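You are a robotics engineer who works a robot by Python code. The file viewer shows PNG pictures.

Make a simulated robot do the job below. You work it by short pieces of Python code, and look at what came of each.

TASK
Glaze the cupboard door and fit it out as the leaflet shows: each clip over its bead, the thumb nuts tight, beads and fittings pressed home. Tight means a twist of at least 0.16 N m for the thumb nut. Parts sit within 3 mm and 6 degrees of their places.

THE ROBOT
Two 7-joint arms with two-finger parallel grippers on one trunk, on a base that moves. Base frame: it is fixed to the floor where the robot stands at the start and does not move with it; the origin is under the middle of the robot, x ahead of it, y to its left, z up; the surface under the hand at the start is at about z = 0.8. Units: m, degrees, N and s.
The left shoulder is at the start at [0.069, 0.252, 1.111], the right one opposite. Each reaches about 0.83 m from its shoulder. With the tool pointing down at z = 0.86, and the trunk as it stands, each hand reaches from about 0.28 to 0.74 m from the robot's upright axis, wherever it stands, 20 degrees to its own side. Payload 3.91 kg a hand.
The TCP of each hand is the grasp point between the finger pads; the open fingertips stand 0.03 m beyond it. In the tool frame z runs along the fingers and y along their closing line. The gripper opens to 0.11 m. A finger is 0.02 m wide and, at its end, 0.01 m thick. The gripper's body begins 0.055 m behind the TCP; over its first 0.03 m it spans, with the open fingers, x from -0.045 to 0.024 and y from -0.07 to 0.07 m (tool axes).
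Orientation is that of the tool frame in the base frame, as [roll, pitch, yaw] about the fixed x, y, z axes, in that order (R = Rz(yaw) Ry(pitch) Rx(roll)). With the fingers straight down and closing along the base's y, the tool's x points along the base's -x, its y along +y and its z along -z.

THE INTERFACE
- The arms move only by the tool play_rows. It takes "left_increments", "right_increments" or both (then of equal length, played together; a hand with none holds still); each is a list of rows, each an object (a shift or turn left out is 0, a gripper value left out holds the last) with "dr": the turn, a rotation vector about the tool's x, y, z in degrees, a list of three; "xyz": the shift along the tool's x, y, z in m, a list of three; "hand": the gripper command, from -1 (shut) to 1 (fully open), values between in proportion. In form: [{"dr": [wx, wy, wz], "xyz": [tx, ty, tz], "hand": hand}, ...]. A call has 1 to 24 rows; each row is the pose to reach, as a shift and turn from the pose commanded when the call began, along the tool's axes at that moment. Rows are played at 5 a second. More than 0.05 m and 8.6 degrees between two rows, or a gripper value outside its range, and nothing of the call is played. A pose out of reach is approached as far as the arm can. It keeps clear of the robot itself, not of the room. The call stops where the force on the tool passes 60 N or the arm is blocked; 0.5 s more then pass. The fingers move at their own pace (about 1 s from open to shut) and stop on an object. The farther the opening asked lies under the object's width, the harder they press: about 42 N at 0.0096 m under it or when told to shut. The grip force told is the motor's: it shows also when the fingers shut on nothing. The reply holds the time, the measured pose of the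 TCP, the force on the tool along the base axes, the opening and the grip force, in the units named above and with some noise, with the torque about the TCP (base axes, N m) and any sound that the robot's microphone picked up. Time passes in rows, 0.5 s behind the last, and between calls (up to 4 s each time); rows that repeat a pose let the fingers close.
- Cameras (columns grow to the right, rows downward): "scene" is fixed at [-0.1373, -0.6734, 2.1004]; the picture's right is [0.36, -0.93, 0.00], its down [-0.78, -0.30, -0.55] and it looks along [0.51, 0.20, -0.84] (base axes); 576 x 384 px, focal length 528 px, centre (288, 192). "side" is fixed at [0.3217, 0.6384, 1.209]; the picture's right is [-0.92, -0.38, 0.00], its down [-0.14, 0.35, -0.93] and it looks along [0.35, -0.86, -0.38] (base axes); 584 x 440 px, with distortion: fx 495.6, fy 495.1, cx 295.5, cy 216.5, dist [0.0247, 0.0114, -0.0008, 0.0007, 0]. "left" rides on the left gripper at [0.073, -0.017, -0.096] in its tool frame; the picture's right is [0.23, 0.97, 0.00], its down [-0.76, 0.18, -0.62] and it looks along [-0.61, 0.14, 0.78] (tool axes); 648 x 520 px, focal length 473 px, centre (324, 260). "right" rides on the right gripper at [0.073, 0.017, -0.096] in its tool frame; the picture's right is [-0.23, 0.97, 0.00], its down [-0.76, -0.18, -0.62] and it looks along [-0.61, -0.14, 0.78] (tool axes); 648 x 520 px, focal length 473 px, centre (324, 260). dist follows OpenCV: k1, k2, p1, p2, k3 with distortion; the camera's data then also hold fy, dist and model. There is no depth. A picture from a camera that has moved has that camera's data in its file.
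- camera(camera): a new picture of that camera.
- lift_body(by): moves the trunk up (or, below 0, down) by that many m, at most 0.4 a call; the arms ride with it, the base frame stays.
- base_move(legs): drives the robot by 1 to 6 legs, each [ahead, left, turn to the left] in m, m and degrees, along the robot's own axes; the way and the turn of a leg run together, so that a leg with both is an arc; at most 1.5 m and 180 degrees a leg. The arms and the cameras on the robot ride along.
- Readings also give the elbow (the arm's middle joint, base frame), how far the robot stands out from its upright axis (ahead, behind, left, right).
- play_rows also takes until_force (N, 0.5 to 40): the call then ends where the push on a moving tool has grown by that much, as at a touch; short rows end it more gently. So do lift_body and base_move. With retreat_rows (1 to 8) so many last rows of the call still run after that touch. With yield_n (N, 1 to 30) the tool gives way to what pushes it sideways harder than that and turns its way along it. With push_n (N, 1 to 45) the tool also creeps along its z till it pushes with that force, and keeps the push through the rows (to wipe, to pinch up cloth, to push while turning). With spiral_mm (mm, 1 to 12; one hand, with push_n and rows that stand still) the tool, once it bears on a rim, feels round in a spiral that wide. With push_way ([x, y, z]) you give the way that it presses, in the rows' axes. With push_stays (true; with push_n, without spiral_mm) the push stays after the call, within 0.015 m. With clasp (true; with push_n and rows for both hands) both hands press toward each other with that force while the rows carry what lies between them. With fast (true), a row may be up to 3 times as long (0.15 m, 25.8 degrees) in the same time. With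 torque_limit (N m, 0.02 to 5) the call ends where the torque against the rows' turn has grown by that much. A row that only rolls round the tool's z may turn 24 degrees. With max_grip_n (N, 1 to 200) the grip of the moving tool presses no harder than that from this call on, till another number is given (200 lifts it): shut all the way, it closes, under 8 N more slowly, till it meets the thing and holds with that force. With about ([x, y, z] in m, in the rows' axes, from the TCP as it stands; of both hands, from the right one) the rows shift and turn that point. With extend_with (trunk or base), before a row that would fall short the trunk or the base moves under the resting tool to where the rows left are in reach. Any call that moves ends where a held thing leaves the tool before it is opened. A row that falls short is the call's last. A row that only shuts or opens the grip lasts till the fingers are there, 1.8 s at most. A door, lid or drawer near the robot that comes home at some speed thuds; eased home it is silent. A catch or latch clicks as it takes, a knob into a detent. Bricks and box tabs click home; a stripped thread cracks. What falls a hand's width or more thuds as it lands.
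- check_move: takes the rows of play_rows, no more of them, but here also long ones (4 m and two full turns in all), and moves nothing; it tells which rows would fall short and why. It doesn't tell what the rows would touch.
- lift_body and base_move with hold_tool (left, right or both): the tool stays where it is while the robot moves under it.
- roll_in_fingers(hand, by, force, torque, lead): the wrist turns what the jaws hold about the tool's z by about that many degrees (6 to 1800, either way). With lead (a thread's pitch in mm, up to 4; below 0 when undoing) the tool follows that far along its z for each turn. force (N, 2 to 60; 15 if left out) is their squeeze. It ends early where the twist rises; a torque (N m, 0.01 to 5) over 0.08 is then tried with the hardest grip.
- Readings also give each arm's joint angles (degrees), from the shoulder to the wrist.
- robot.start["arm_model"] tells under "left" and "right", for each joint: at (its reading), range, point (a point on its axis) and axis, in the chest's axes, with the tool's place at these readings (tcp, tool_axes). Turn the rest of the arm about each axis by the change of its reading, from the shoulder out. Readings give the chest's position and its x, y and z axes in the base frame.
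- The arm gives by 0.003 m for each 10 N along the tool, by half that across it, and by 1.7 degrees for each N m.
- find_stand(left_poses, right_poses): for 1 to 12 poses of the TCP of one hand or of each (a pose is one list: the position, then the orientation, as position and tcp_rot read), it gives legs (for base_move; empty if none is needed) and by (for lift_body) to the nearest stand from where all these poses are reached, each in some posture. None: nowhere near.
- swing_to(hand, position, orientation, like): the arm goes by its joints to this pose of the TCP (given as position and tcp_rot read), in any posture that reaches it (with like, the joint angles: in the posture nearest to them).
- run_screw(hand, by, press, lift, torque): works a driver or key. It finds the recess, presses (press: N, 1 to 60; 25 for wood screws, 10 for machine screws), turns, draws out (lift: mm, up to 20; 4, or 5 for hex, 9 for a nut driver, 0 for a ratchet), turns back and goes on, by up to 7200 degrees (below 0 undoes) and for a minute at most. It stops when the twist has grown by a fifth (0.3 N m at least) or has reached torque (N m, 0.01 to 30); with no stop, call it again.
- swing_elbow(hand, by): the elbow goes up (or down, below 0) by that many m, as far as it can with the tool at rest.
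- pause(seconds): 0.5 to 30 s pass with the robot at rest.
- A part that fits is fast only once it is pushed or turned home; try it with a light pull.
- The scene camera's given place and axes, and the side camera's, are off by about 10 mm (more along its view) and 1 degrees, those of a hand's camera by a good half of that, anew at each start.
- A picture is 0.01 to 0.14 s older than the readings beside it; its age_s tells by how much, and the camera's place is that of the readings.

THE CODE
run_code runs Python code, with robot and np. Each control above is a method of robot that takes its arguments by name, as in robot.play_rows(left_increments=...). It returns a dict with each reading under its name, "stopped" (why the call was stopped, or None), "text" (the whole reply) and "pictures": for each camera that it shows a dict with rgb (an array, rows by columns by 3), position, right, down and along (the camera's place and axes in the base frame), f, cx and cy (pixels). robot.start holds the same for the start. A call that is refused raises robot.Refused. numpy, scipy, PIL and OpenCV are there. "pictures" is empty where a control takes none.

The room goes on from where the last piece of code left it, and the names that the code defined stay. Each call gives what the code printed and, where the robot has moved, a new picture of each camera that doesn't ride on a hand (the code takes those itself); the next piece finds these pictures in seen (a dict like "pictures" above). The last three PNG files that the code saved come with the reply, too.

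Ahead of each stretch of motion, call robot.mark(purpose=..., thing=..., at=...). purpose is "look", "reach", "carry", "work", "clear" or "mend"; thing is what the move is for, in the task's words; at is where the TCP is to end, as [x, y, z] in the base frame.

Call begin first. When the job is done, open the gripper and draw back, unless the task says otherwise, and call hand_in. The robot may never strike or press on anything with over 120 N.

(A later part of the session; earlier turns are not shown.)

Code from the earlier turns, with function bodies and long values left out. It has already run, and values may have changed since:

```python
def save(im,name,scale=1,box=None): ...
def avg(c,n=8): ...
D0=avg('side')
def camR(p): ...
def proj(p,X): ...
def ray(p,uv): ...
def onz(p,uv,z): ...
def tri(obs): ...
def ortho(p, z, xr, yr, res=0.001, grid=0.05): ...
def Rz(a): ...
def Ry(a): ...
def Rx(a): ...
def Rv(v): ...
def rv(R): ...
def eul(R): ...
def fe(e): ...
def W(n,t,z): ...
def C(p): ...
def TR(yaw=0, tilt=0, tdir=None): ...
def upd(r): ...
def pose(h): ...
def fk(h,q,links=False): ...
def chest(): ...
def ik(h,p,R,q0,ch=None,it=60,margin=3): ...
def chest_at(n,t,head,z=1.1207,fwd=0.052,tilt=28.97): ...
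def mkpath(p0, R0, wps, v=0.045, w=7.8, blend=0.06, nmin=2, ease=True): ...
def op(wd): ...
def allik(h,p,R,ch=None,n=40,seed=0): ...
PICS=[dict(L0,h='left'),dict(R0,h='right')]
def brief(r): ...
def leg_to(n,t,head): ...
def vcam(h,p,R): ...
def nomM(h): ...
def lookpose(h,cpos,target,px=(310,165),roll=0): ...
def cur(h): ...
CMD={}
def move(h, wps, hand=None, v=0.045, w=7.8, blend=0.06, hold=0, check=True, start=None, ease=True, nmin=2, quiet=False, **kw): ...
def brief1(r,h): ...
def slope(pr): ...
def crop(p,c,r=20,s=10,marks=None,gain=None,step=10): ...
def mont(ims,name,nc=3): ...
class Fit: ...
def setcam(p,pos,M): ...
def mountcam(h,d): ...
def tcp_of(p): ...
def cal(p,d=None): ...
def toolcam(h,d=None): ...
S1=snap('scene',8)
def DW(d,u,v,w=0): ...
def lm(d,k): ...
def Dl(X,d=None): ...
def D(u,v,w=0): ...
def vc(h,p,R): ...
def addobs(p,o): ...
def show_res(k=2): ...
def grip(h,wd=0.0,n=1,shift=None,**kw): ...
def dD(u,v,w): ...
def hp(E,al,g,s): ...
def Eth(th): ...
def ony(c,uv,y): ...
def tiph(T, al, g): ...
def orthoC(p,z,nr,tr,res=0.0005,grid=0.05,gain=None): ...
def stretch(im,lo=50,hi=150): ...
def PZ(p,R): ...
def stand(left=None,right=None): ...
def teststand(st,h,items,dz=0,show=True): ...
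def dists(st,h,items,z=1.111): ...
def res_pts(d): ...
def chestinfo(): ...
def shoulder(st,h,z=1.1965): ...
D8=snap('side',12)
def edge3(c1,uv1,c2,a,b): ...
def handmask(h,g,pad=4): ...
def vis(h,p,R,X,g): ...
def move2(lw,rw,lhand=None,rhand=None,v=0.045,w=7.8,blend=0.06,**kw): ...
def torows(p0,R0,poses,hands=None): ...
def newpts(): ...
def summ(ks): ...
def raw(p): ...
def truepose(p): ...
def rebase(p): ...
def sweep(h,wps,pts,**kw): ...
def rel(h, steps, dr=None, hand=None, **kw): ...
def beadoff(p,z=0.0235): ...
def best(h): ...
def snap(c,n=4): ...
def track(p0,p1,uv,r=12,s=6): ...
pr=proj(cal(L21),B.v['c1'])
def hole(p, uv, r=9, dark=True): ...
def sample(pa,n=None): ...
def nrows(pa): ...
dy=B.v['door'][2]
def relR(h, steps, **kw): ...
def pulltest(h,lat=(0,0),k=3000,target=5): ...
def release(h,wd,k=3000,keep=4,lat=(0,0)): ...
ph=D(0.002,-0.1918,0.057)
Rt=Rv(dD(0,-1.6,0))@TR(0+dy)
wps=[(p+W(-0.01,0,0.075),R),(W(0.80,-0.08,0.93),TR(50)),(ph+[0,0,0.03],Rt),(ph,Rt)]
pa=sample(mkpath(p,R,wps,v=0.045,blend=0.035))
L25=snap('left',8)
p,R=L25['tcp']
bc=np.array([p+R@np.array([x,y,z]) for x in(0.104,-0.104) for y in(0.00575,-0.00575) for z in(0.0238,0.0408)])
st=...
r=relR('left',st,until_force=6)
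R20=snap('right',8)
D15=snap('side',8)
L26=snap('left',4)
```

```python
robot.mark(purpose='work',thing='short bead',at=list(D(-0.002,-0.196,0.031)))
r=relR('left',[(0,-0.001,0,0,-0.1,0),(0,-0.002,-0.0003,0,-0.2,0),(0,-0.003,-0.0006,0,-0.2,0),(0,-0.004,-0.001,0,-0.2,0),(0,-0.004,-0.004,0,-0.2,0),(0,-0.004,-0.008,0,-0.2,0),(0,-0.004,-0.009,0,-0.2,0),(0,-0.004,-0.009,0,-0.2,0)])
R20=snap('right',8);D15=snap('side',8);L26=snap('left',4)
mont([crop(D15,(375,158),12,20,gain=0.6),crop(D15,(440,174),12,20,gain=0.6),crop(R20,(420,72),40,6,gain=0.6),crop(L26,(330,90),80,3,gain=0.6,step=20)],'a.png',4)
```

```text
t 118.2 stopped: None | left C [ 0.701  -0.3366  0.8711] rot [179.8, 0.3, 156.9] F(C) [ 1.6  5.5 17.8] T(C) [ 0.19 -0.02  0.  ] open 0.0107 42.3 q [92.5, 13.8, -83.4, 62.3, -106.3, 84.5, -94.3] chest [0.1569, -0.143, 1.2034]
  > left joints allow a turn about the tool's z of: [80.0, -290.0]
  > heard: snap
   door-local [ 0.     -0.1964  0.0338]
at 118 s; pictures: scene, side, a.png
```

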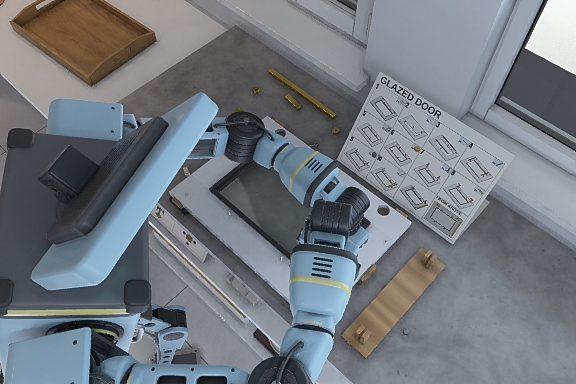

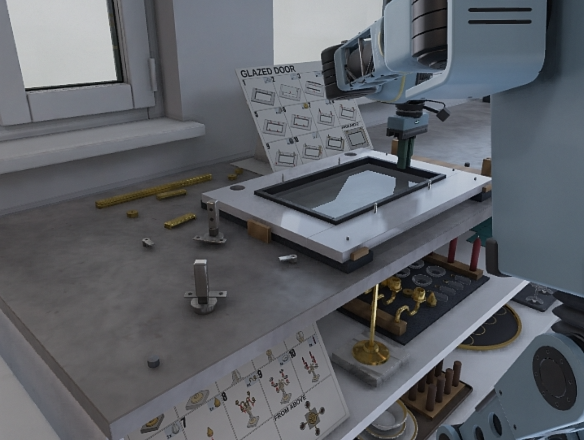

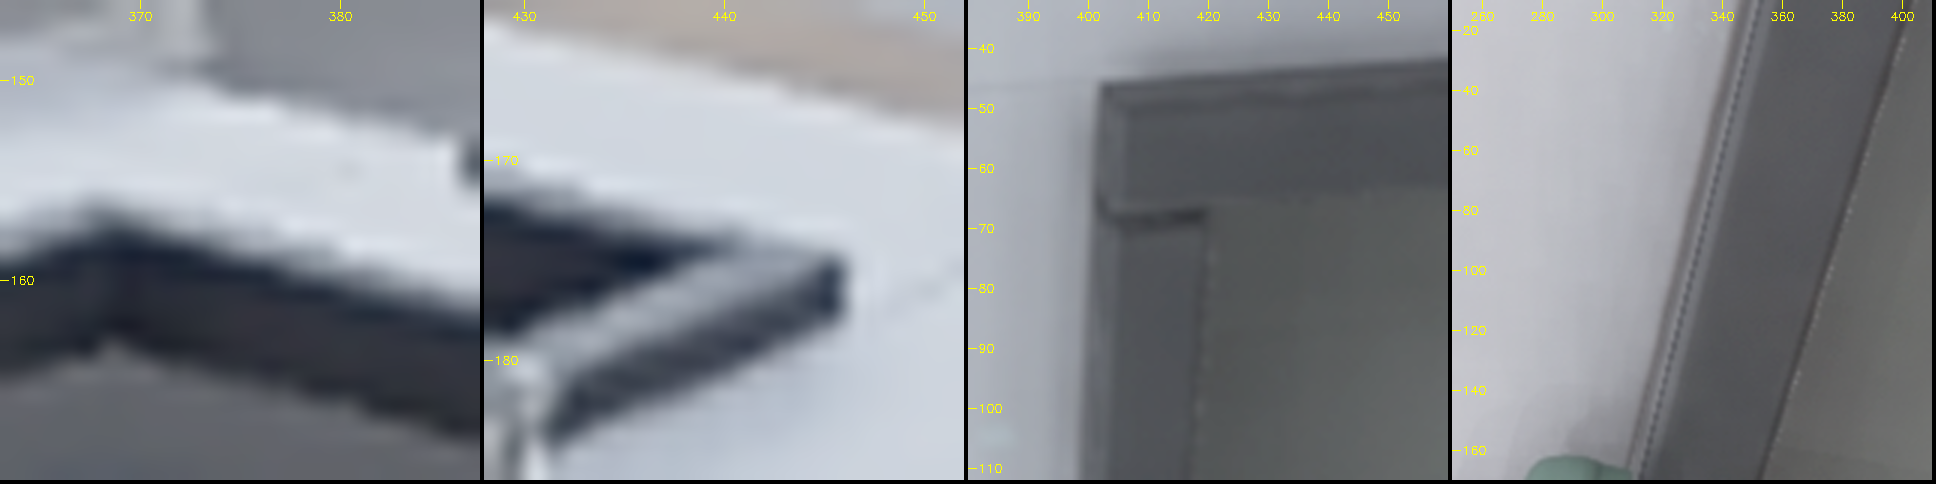

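```python
Dn=snap('side',16);Sn=snap('scene',16)
save(stretch(D8['rgb'],50,190),'a.png',7,(370,80,584,215))
save(stretch(Sn['rgb'],50,170),'b.png',6,(330,170,576,384))
save(stretch(Sn['rgb'],40,150),'c.png',8,(215,30,385,180))
```

```text
at 118 s; pictures: a.png, b.png, c.png
```

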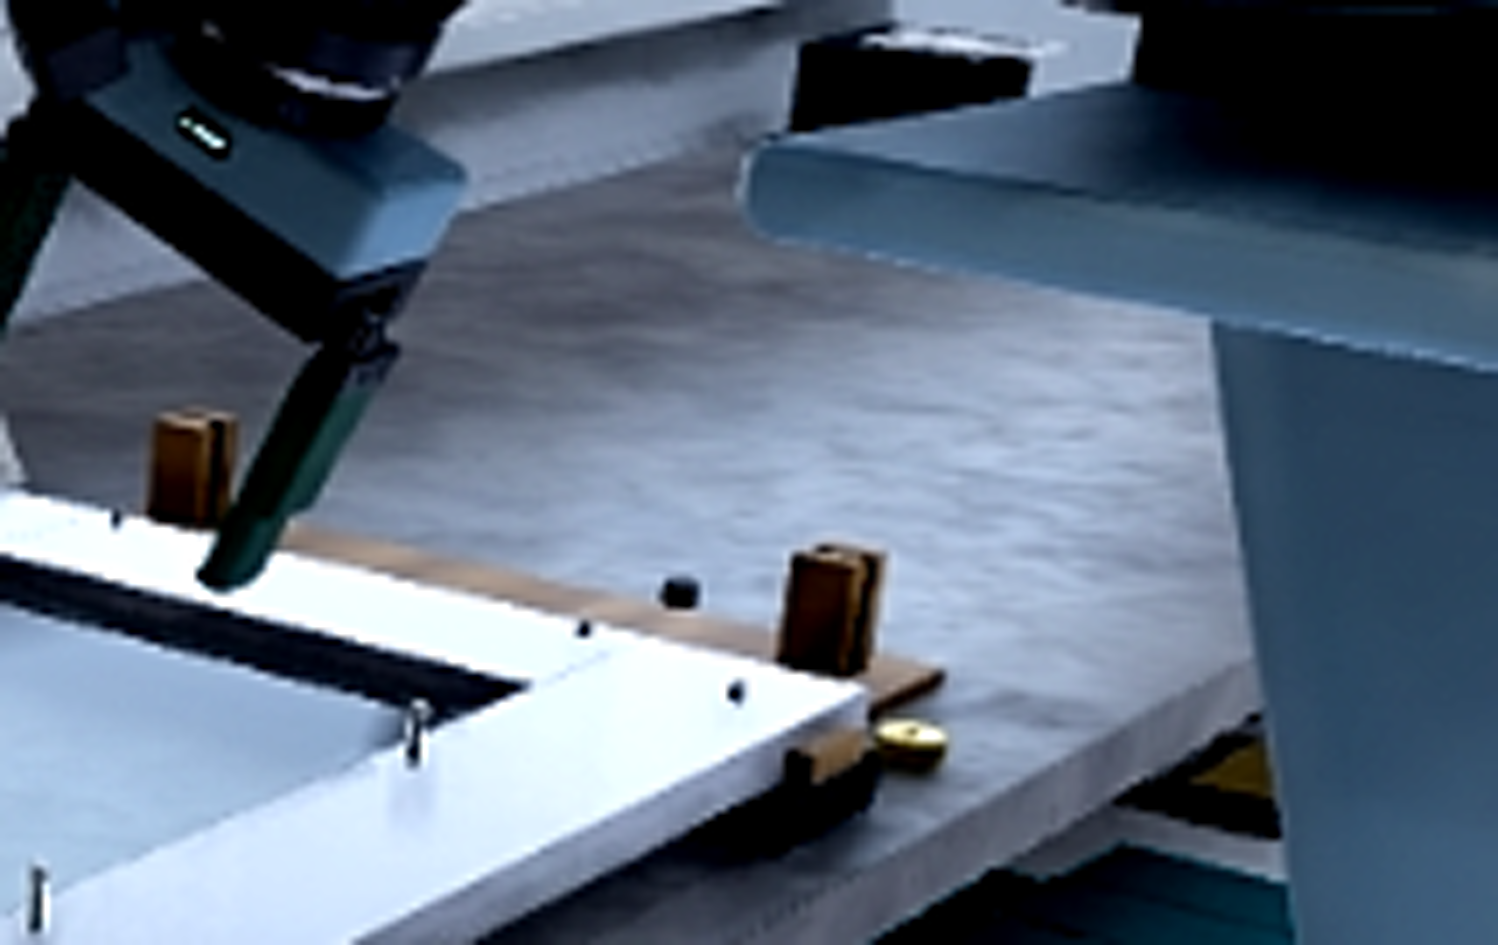

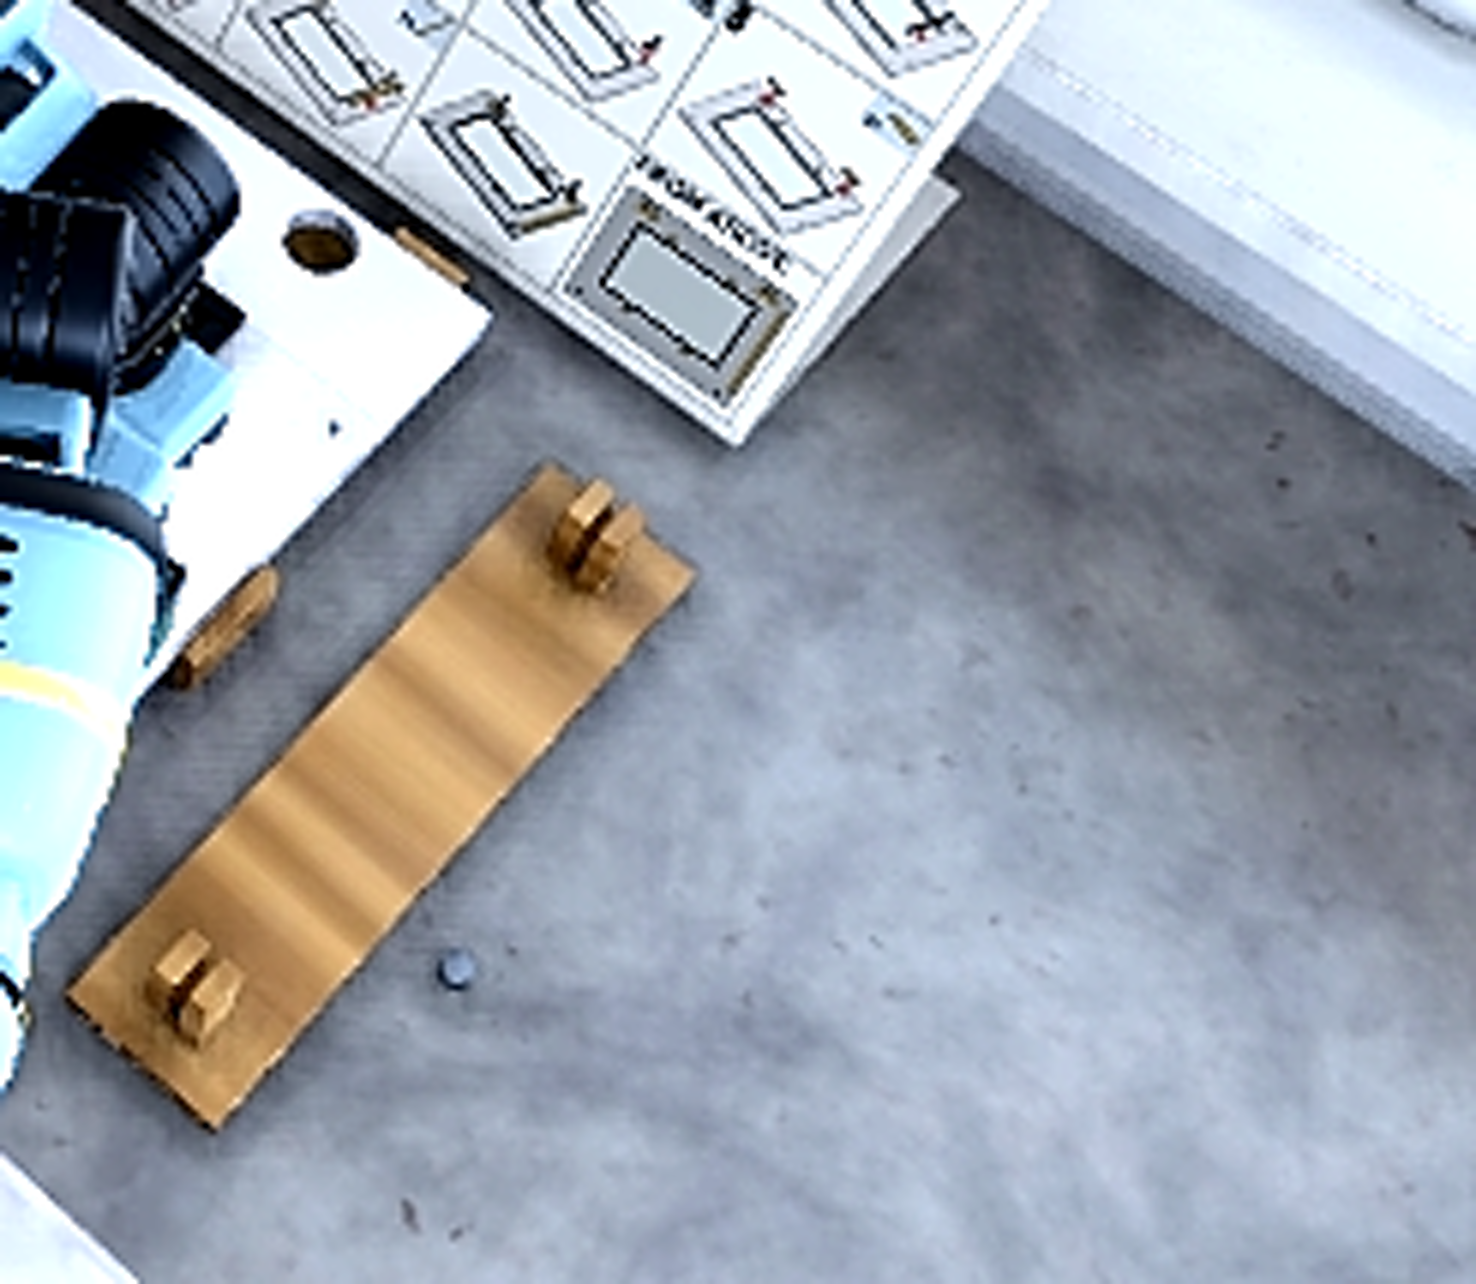

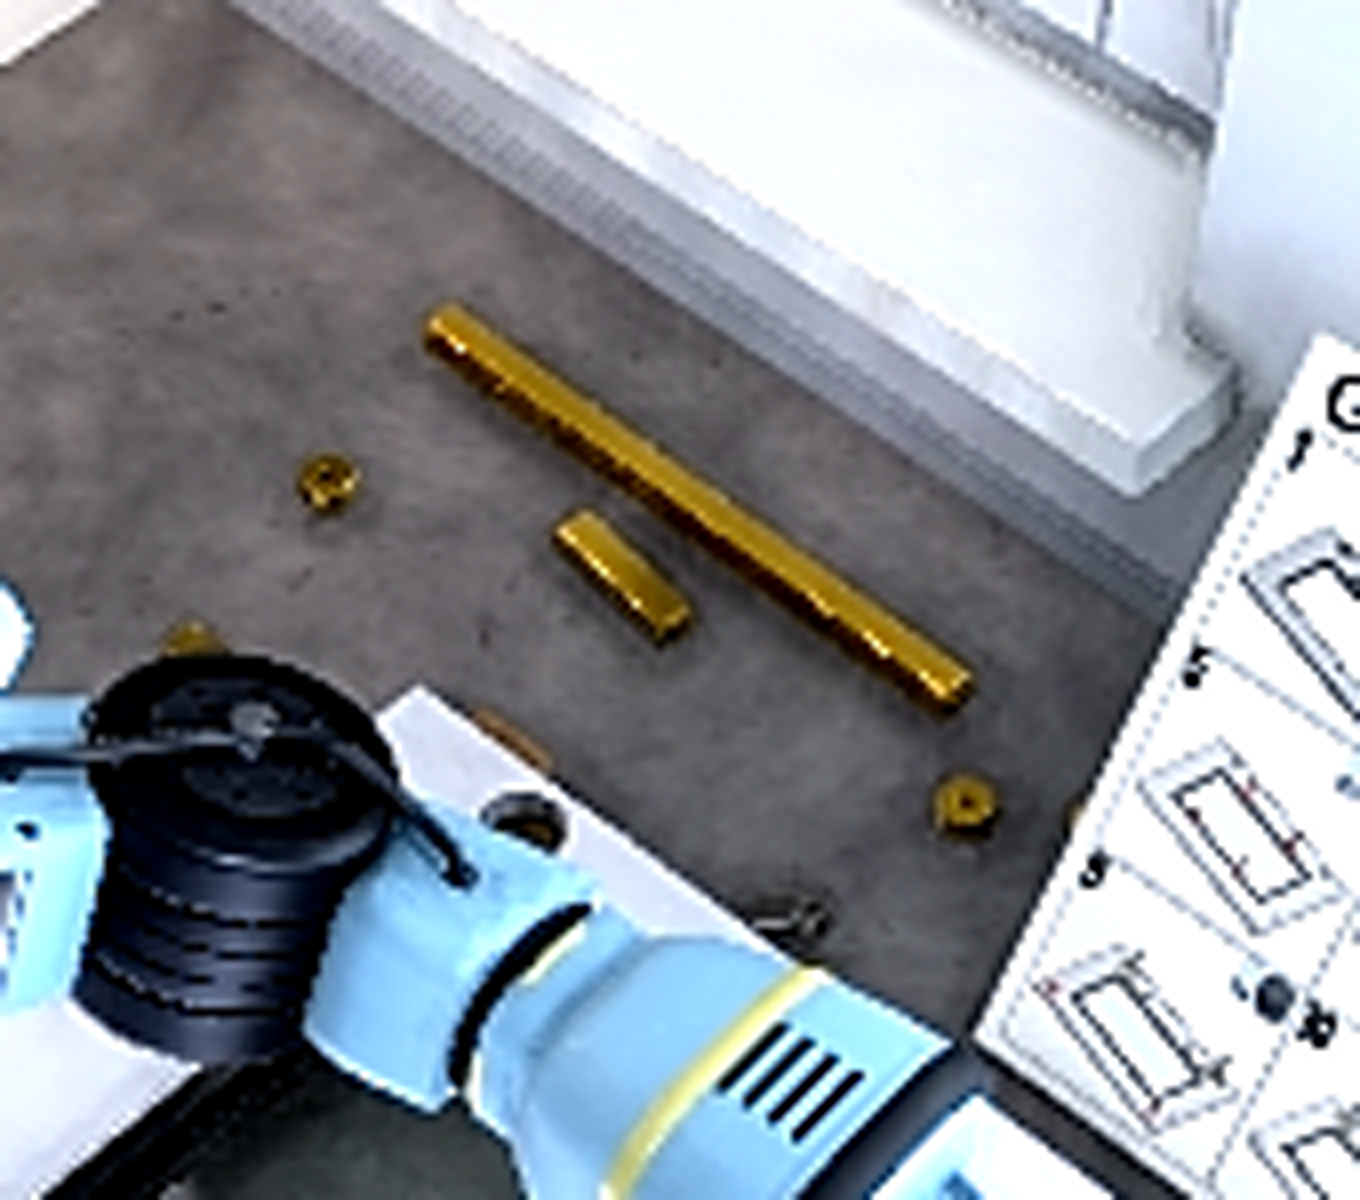

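```python
mont([crop(Dn,(252,168),32,14,gain='auto'),crop(D0,(330,262),32,14,gain=0.5)],'a.png',2)
save((255*(D0['rgb']/255.)**0.6).astype(np.uint8),'b.png',5,(290,190,584,440))
save(S1['rgb'],'c.png',6,(0,0,240,200))
```

```text
at 118 s; pictures: a.png, b.png, c.png
```

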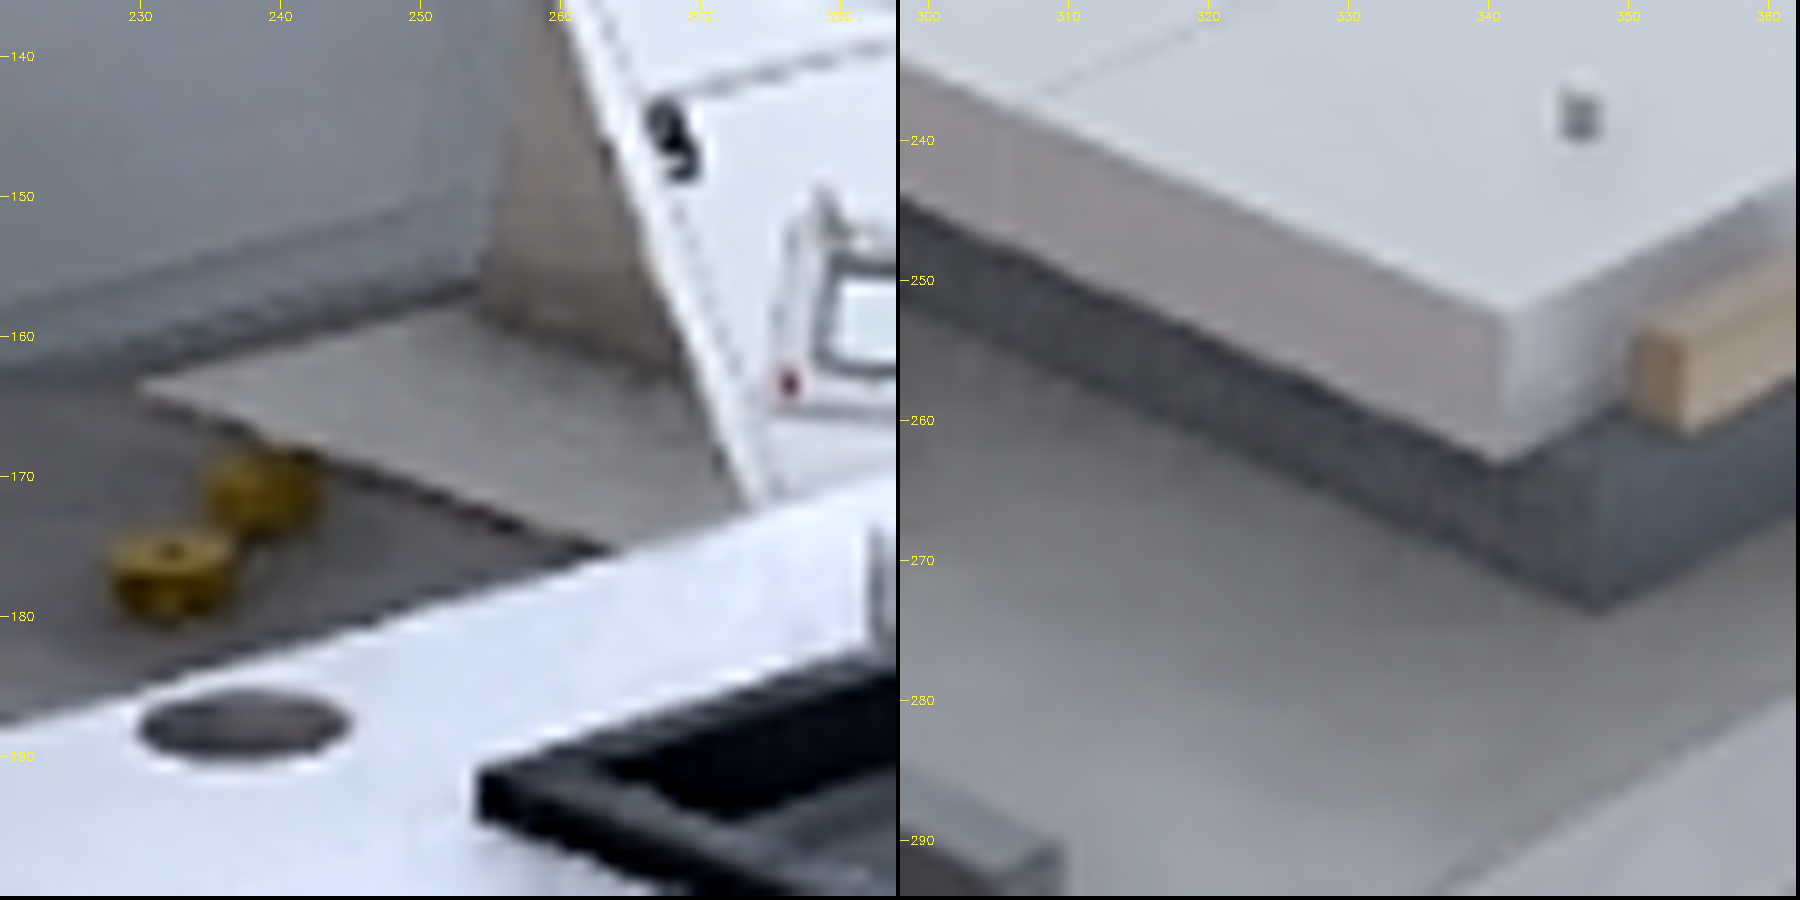

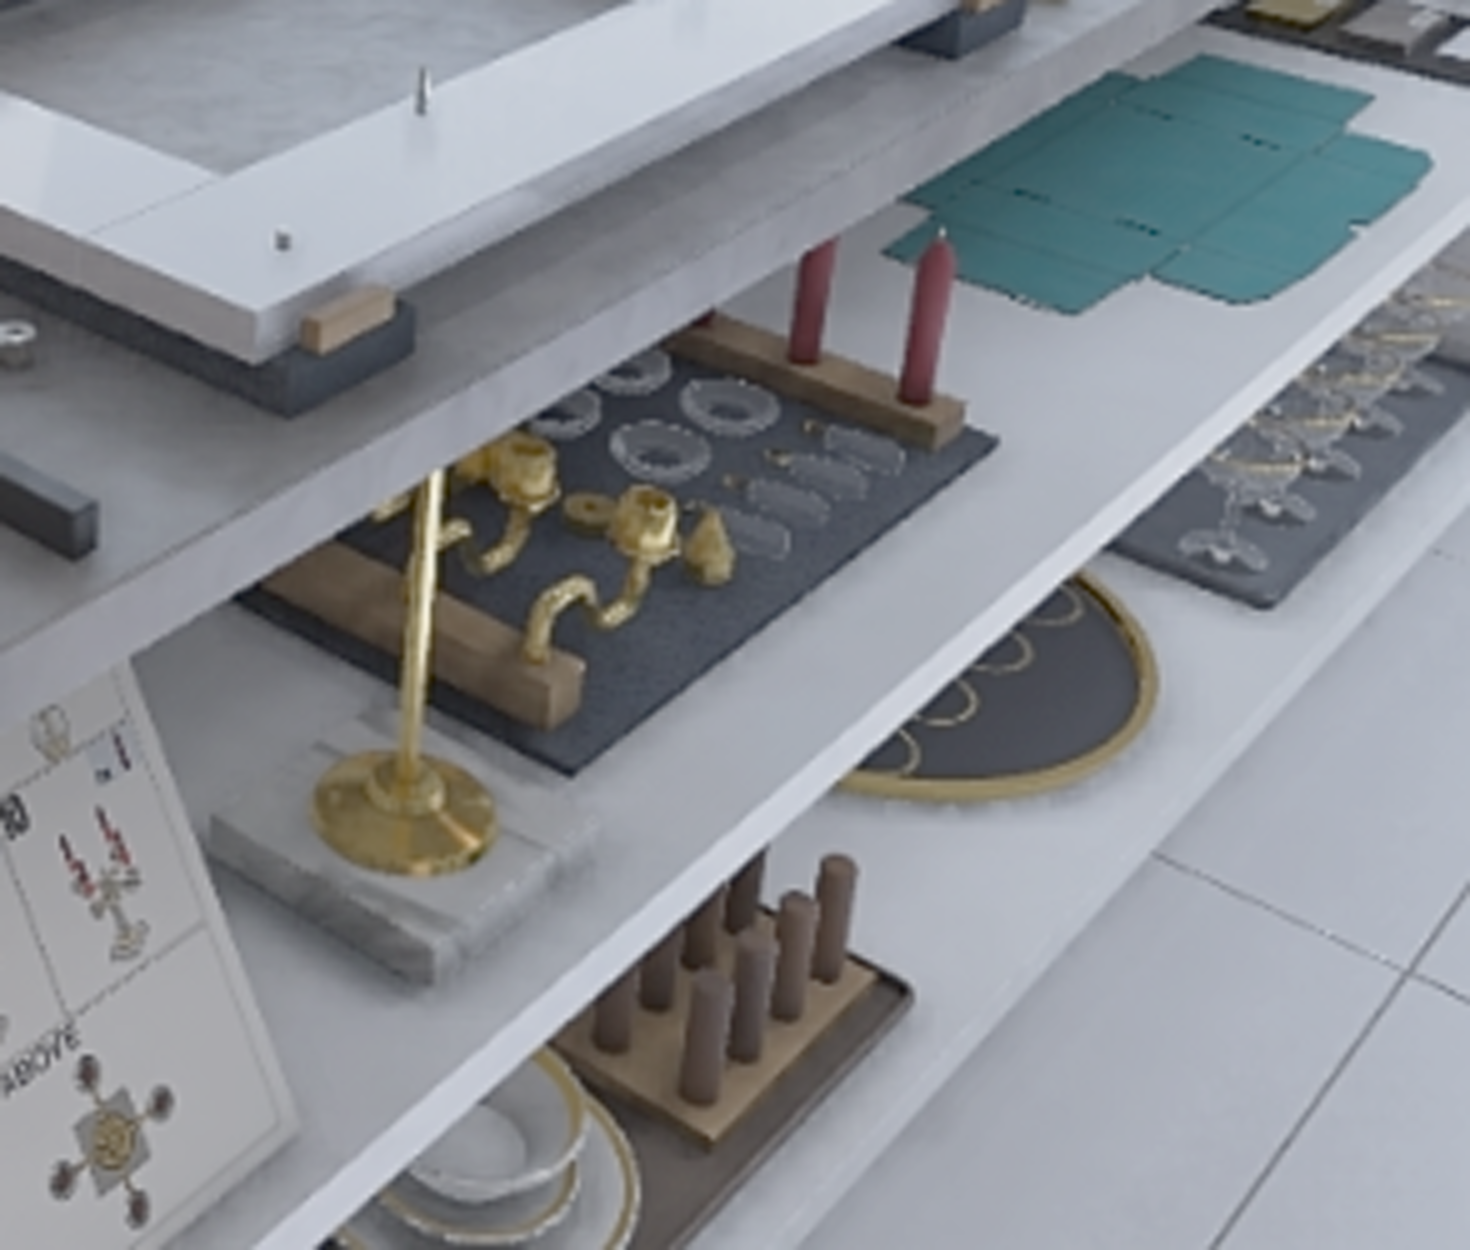

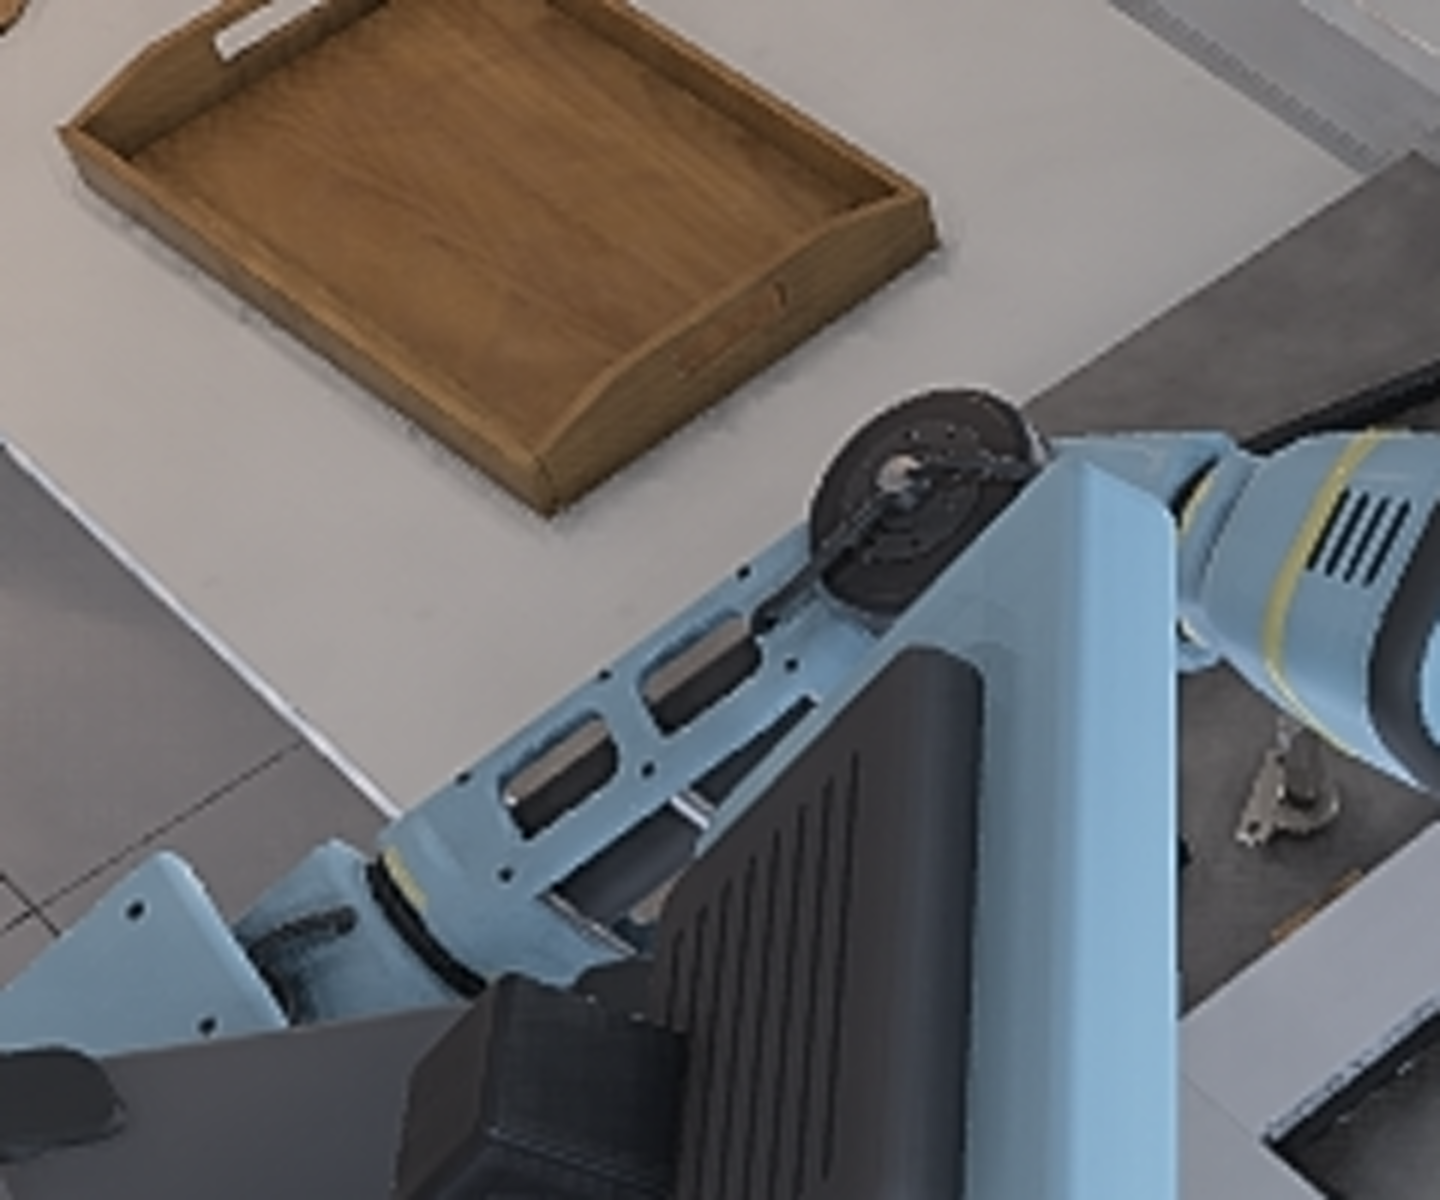

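```python
robot.mark(purpose='clear',thing='short bead',at=[float(x) for x in W(0.701,-0.335,0.875)])
r=release('left',0.028,k=2300,lat=(0,0.0015))
p=snap('left');save(p,'a.png',1.5)
```

```text
t 119.5 stopped: None | left C [ 0.6996 -0.335   0.8684] rot [179.8, 0.3, 156.9] F(C) [-0.9  2.   3.7] T(C) [-0.02  0.06  0.03] open 0.0273 0.1 q [92.4, 14.3, -83.5, 63.3, -106.4, 84.3, -93.8] chest [0.1568, -0.1446, 1.2025]
  > left joints allow a turn about the tool's z of: [80.0, -290.0]
   door-local [-0.0015 -0.1947  0.0311]
at 120 s; pictures: scene, side, a.png
```

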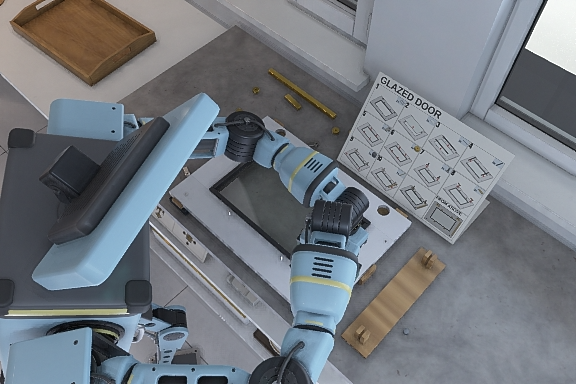

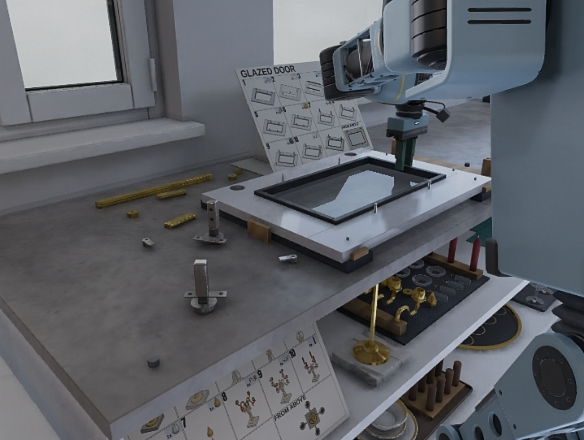

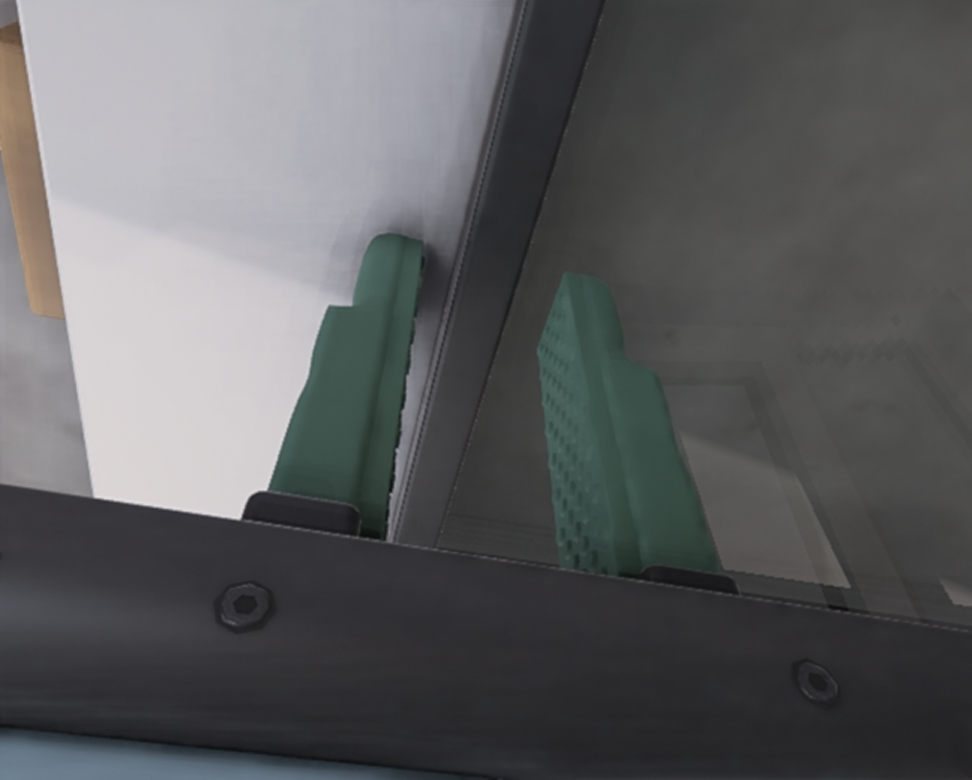

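```python
for p in PICS:
    pp,R=p['tcp']; print(p['i'],p['h'],round(p['t'],1),C(pp).round(3),'yaw',round(np.degrees(np.arctan2(*(C(-R[:,0])[1::-1]))),0),'z',C(R[:,2]).round(2))
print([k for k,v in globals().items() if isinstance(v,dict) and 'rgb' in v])
sc=snap('scene',8);sd=snap('side',8);pr=snap('right',4)
save(sc,'a.png',2.5);save(sd,'b.png',2.5);save(pr,'c.png',1.5)
```

```text
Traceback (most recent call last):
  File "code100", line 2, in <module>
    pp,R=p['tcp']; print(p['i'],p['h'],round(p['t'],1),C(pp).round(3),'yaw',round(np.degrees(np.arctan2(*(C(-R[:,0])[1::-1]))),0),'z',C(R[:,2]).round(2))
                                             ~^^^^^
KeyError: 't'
at 120 s; pictures: none, as the robot has not moved
```

```python
for p in PICS:
    pp,R=p['tcp']; print(p.get('i'),p['h'],round(p.get('t',-1),1),C(pp).round(3),'yaw',round(np.degrees(np.arctan2(*(C(-R[:,0])[1::-1]))),0),'z',C(R[:,2]).round(2))
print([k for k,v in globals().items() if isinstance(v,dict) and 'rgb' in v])
sc=snap('scene',8);sd=snap('side',8);pr=snap('right',4)
save(sc,'a.png',2.5);save(sd,'b.png',2.5);save(pr,'c.png',1.5)
```

```text
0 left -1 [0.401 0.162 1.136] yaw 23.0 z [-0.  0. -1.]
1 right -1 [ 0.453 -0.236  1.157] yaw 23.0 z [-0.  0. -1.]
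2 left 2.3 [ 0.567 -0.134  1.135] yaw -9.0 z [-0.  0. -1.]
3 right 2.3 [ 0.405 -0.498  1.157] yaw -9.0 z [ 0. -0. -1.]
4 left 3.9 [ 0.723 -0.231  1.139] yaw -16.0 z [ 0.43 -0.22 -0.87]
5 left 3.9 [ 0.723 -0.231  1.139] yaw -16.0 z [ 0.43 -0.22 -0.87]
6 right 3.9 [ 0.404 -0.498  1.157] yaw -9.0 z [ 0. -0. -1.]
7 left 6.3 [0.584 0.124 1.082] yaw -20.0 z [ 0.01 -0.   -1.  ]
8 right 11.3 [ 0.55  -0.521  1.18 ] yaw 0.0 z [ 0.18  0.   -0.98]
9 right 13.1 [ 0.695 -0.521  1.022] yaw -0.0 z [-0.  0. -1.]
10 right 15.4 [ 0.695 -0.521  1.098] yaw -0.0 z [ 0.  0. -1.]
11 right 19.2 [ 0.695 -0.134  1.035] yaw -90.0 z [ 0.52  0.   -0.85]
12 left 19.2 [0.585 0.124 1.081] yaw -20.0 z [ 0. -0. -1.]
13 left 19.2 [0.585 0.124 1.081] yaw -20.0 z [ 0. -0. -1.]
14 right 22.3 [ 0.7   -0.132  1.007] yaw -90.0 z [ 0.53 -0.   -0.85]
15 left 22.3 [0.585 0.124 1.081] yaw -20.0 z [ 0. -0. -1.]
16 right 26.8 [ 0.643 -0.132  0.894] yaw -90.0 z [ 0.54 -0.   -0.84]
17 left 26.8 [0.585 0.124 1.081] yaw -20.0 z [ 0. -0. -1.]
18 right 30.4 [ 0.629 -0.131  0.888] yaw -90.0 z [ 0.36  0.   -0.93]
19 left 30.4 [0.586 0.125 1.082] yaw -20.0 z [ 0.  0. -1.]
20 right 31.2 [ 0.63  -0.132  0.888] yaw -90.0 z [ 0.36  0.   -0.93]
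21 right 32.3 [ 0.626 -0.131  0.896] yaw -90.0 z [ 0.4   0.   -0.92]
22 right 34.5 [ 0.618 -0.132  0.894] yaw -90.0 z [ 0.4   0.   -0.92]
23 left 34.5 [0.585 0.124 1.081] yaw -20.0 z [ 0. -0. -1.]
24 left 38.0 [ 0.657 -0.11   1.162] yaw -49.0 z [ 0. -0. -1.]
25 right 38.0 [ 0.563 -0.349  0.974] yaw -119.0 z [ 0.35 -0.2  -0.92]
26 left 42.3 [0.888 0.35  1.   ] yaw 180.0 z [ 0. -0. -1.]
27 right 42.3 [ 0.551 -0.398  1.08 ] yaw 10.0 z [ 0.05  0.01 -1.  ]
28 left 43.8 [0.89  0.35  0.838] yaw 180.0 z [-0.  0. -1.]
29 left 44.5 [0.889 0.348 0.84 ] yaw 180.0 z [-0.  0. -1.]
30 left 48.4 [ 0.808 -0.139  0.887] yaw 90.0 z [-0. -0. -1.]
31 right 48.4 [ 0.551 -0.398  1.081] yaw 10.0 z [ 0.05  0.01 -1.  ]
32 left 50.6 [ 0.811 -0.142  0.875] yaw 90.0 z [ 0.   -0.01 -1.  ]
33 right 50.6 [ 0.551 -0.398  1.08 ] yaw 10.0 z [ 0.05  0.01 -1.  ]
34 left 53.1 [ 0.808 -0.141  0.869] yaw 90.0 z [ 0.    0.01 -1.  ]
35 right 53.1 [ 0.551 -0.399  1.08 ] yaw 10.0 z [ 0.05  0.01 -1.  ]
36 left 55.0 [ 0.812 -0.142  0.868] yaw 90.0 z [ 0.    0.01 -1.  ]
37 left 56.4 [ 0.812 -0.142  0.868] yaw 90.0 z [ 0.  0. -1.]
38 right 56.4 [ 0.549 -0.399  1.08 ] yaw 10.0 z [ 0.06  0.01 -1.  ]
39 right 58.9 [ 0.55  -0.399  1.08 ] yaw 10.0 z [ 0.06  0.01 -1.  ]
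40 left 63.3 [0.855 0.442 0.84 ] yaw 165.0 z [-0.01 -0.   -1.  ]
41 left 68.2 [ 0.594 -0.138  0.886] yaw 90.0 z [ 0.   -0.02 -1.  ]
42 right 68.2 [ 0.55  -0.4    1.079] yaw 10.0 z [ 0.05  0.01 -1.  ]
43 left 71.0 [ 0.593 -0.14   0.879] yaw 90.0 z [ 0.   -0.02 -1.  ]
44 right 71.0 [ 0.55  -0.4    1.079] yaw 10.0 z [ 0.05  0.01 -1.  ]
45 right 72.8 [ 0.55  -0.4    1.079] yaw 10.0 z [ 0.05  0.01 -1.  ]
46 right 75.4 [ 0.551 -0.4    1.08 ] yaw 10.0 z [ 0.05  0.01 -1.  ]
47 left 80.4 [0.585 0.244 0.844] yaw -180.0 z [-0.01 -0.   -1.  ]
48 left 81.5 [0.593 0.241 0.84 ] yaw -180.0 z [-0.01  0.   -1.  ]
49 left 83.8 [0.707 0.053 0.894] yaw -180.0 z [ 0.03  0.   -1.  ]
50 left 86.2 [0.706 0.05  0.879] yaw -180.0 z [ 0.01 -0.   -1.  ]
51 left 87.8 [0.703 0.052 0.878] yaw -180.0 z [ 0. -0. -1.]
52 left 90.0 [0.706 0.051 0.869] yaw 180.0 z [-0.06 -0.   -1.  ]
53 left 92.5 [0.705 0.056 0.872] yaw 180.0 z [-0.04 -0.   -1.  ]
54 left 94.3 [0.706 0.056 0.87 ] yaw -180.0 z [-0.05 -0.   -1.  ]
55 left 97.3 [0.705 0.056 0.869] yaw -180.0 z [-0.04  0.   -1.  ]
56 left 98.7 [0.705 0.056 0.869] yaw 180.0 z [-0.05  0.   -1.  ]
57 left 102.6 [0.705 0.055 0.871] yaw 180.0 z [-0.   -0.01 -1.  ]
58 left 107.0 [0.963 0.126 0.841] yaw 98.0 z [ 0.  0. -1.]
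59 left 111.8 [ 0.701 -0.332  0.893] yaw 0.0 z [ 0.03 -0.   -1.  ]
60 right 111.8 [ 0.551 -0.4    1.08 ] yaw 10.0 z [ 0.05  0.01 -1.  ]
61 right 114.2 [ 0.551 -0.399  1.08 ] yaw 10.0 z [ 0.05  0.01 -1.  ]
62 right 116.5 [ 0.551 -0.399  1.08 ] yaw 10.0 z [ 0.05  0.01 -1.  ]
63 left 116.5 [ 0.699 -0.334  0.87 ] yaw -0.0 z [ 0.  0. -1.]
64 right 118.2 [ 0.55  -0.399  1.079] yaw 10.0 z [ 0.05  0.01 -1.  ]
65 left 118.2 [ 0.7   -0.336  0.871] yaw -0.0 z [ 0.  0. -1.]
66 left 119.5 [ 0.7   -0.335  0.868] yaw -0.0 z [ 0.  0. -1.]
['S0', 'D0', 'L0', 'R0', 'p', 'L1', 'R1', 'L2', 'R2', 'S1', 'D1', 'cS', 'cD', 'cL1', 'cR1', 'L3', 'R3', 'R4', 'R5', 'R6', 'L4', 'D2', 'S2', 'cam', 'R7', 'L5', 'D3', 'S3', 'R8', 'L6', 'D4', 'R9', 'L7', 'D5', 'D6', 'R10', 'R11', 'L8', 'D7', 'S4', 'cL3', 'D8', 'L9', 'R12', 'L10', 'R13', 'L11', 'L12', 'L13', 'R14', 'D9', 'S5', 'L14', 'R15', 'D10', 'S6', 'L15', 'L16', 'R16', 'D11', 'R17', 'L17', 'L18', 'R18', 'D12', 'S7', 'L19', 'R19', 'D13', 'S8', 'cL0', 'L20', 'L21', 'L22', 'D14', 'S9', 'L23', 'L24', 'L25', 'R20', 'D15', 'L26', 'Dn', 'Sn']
at 120 s; pictures: a.png, b.png, c.png
```

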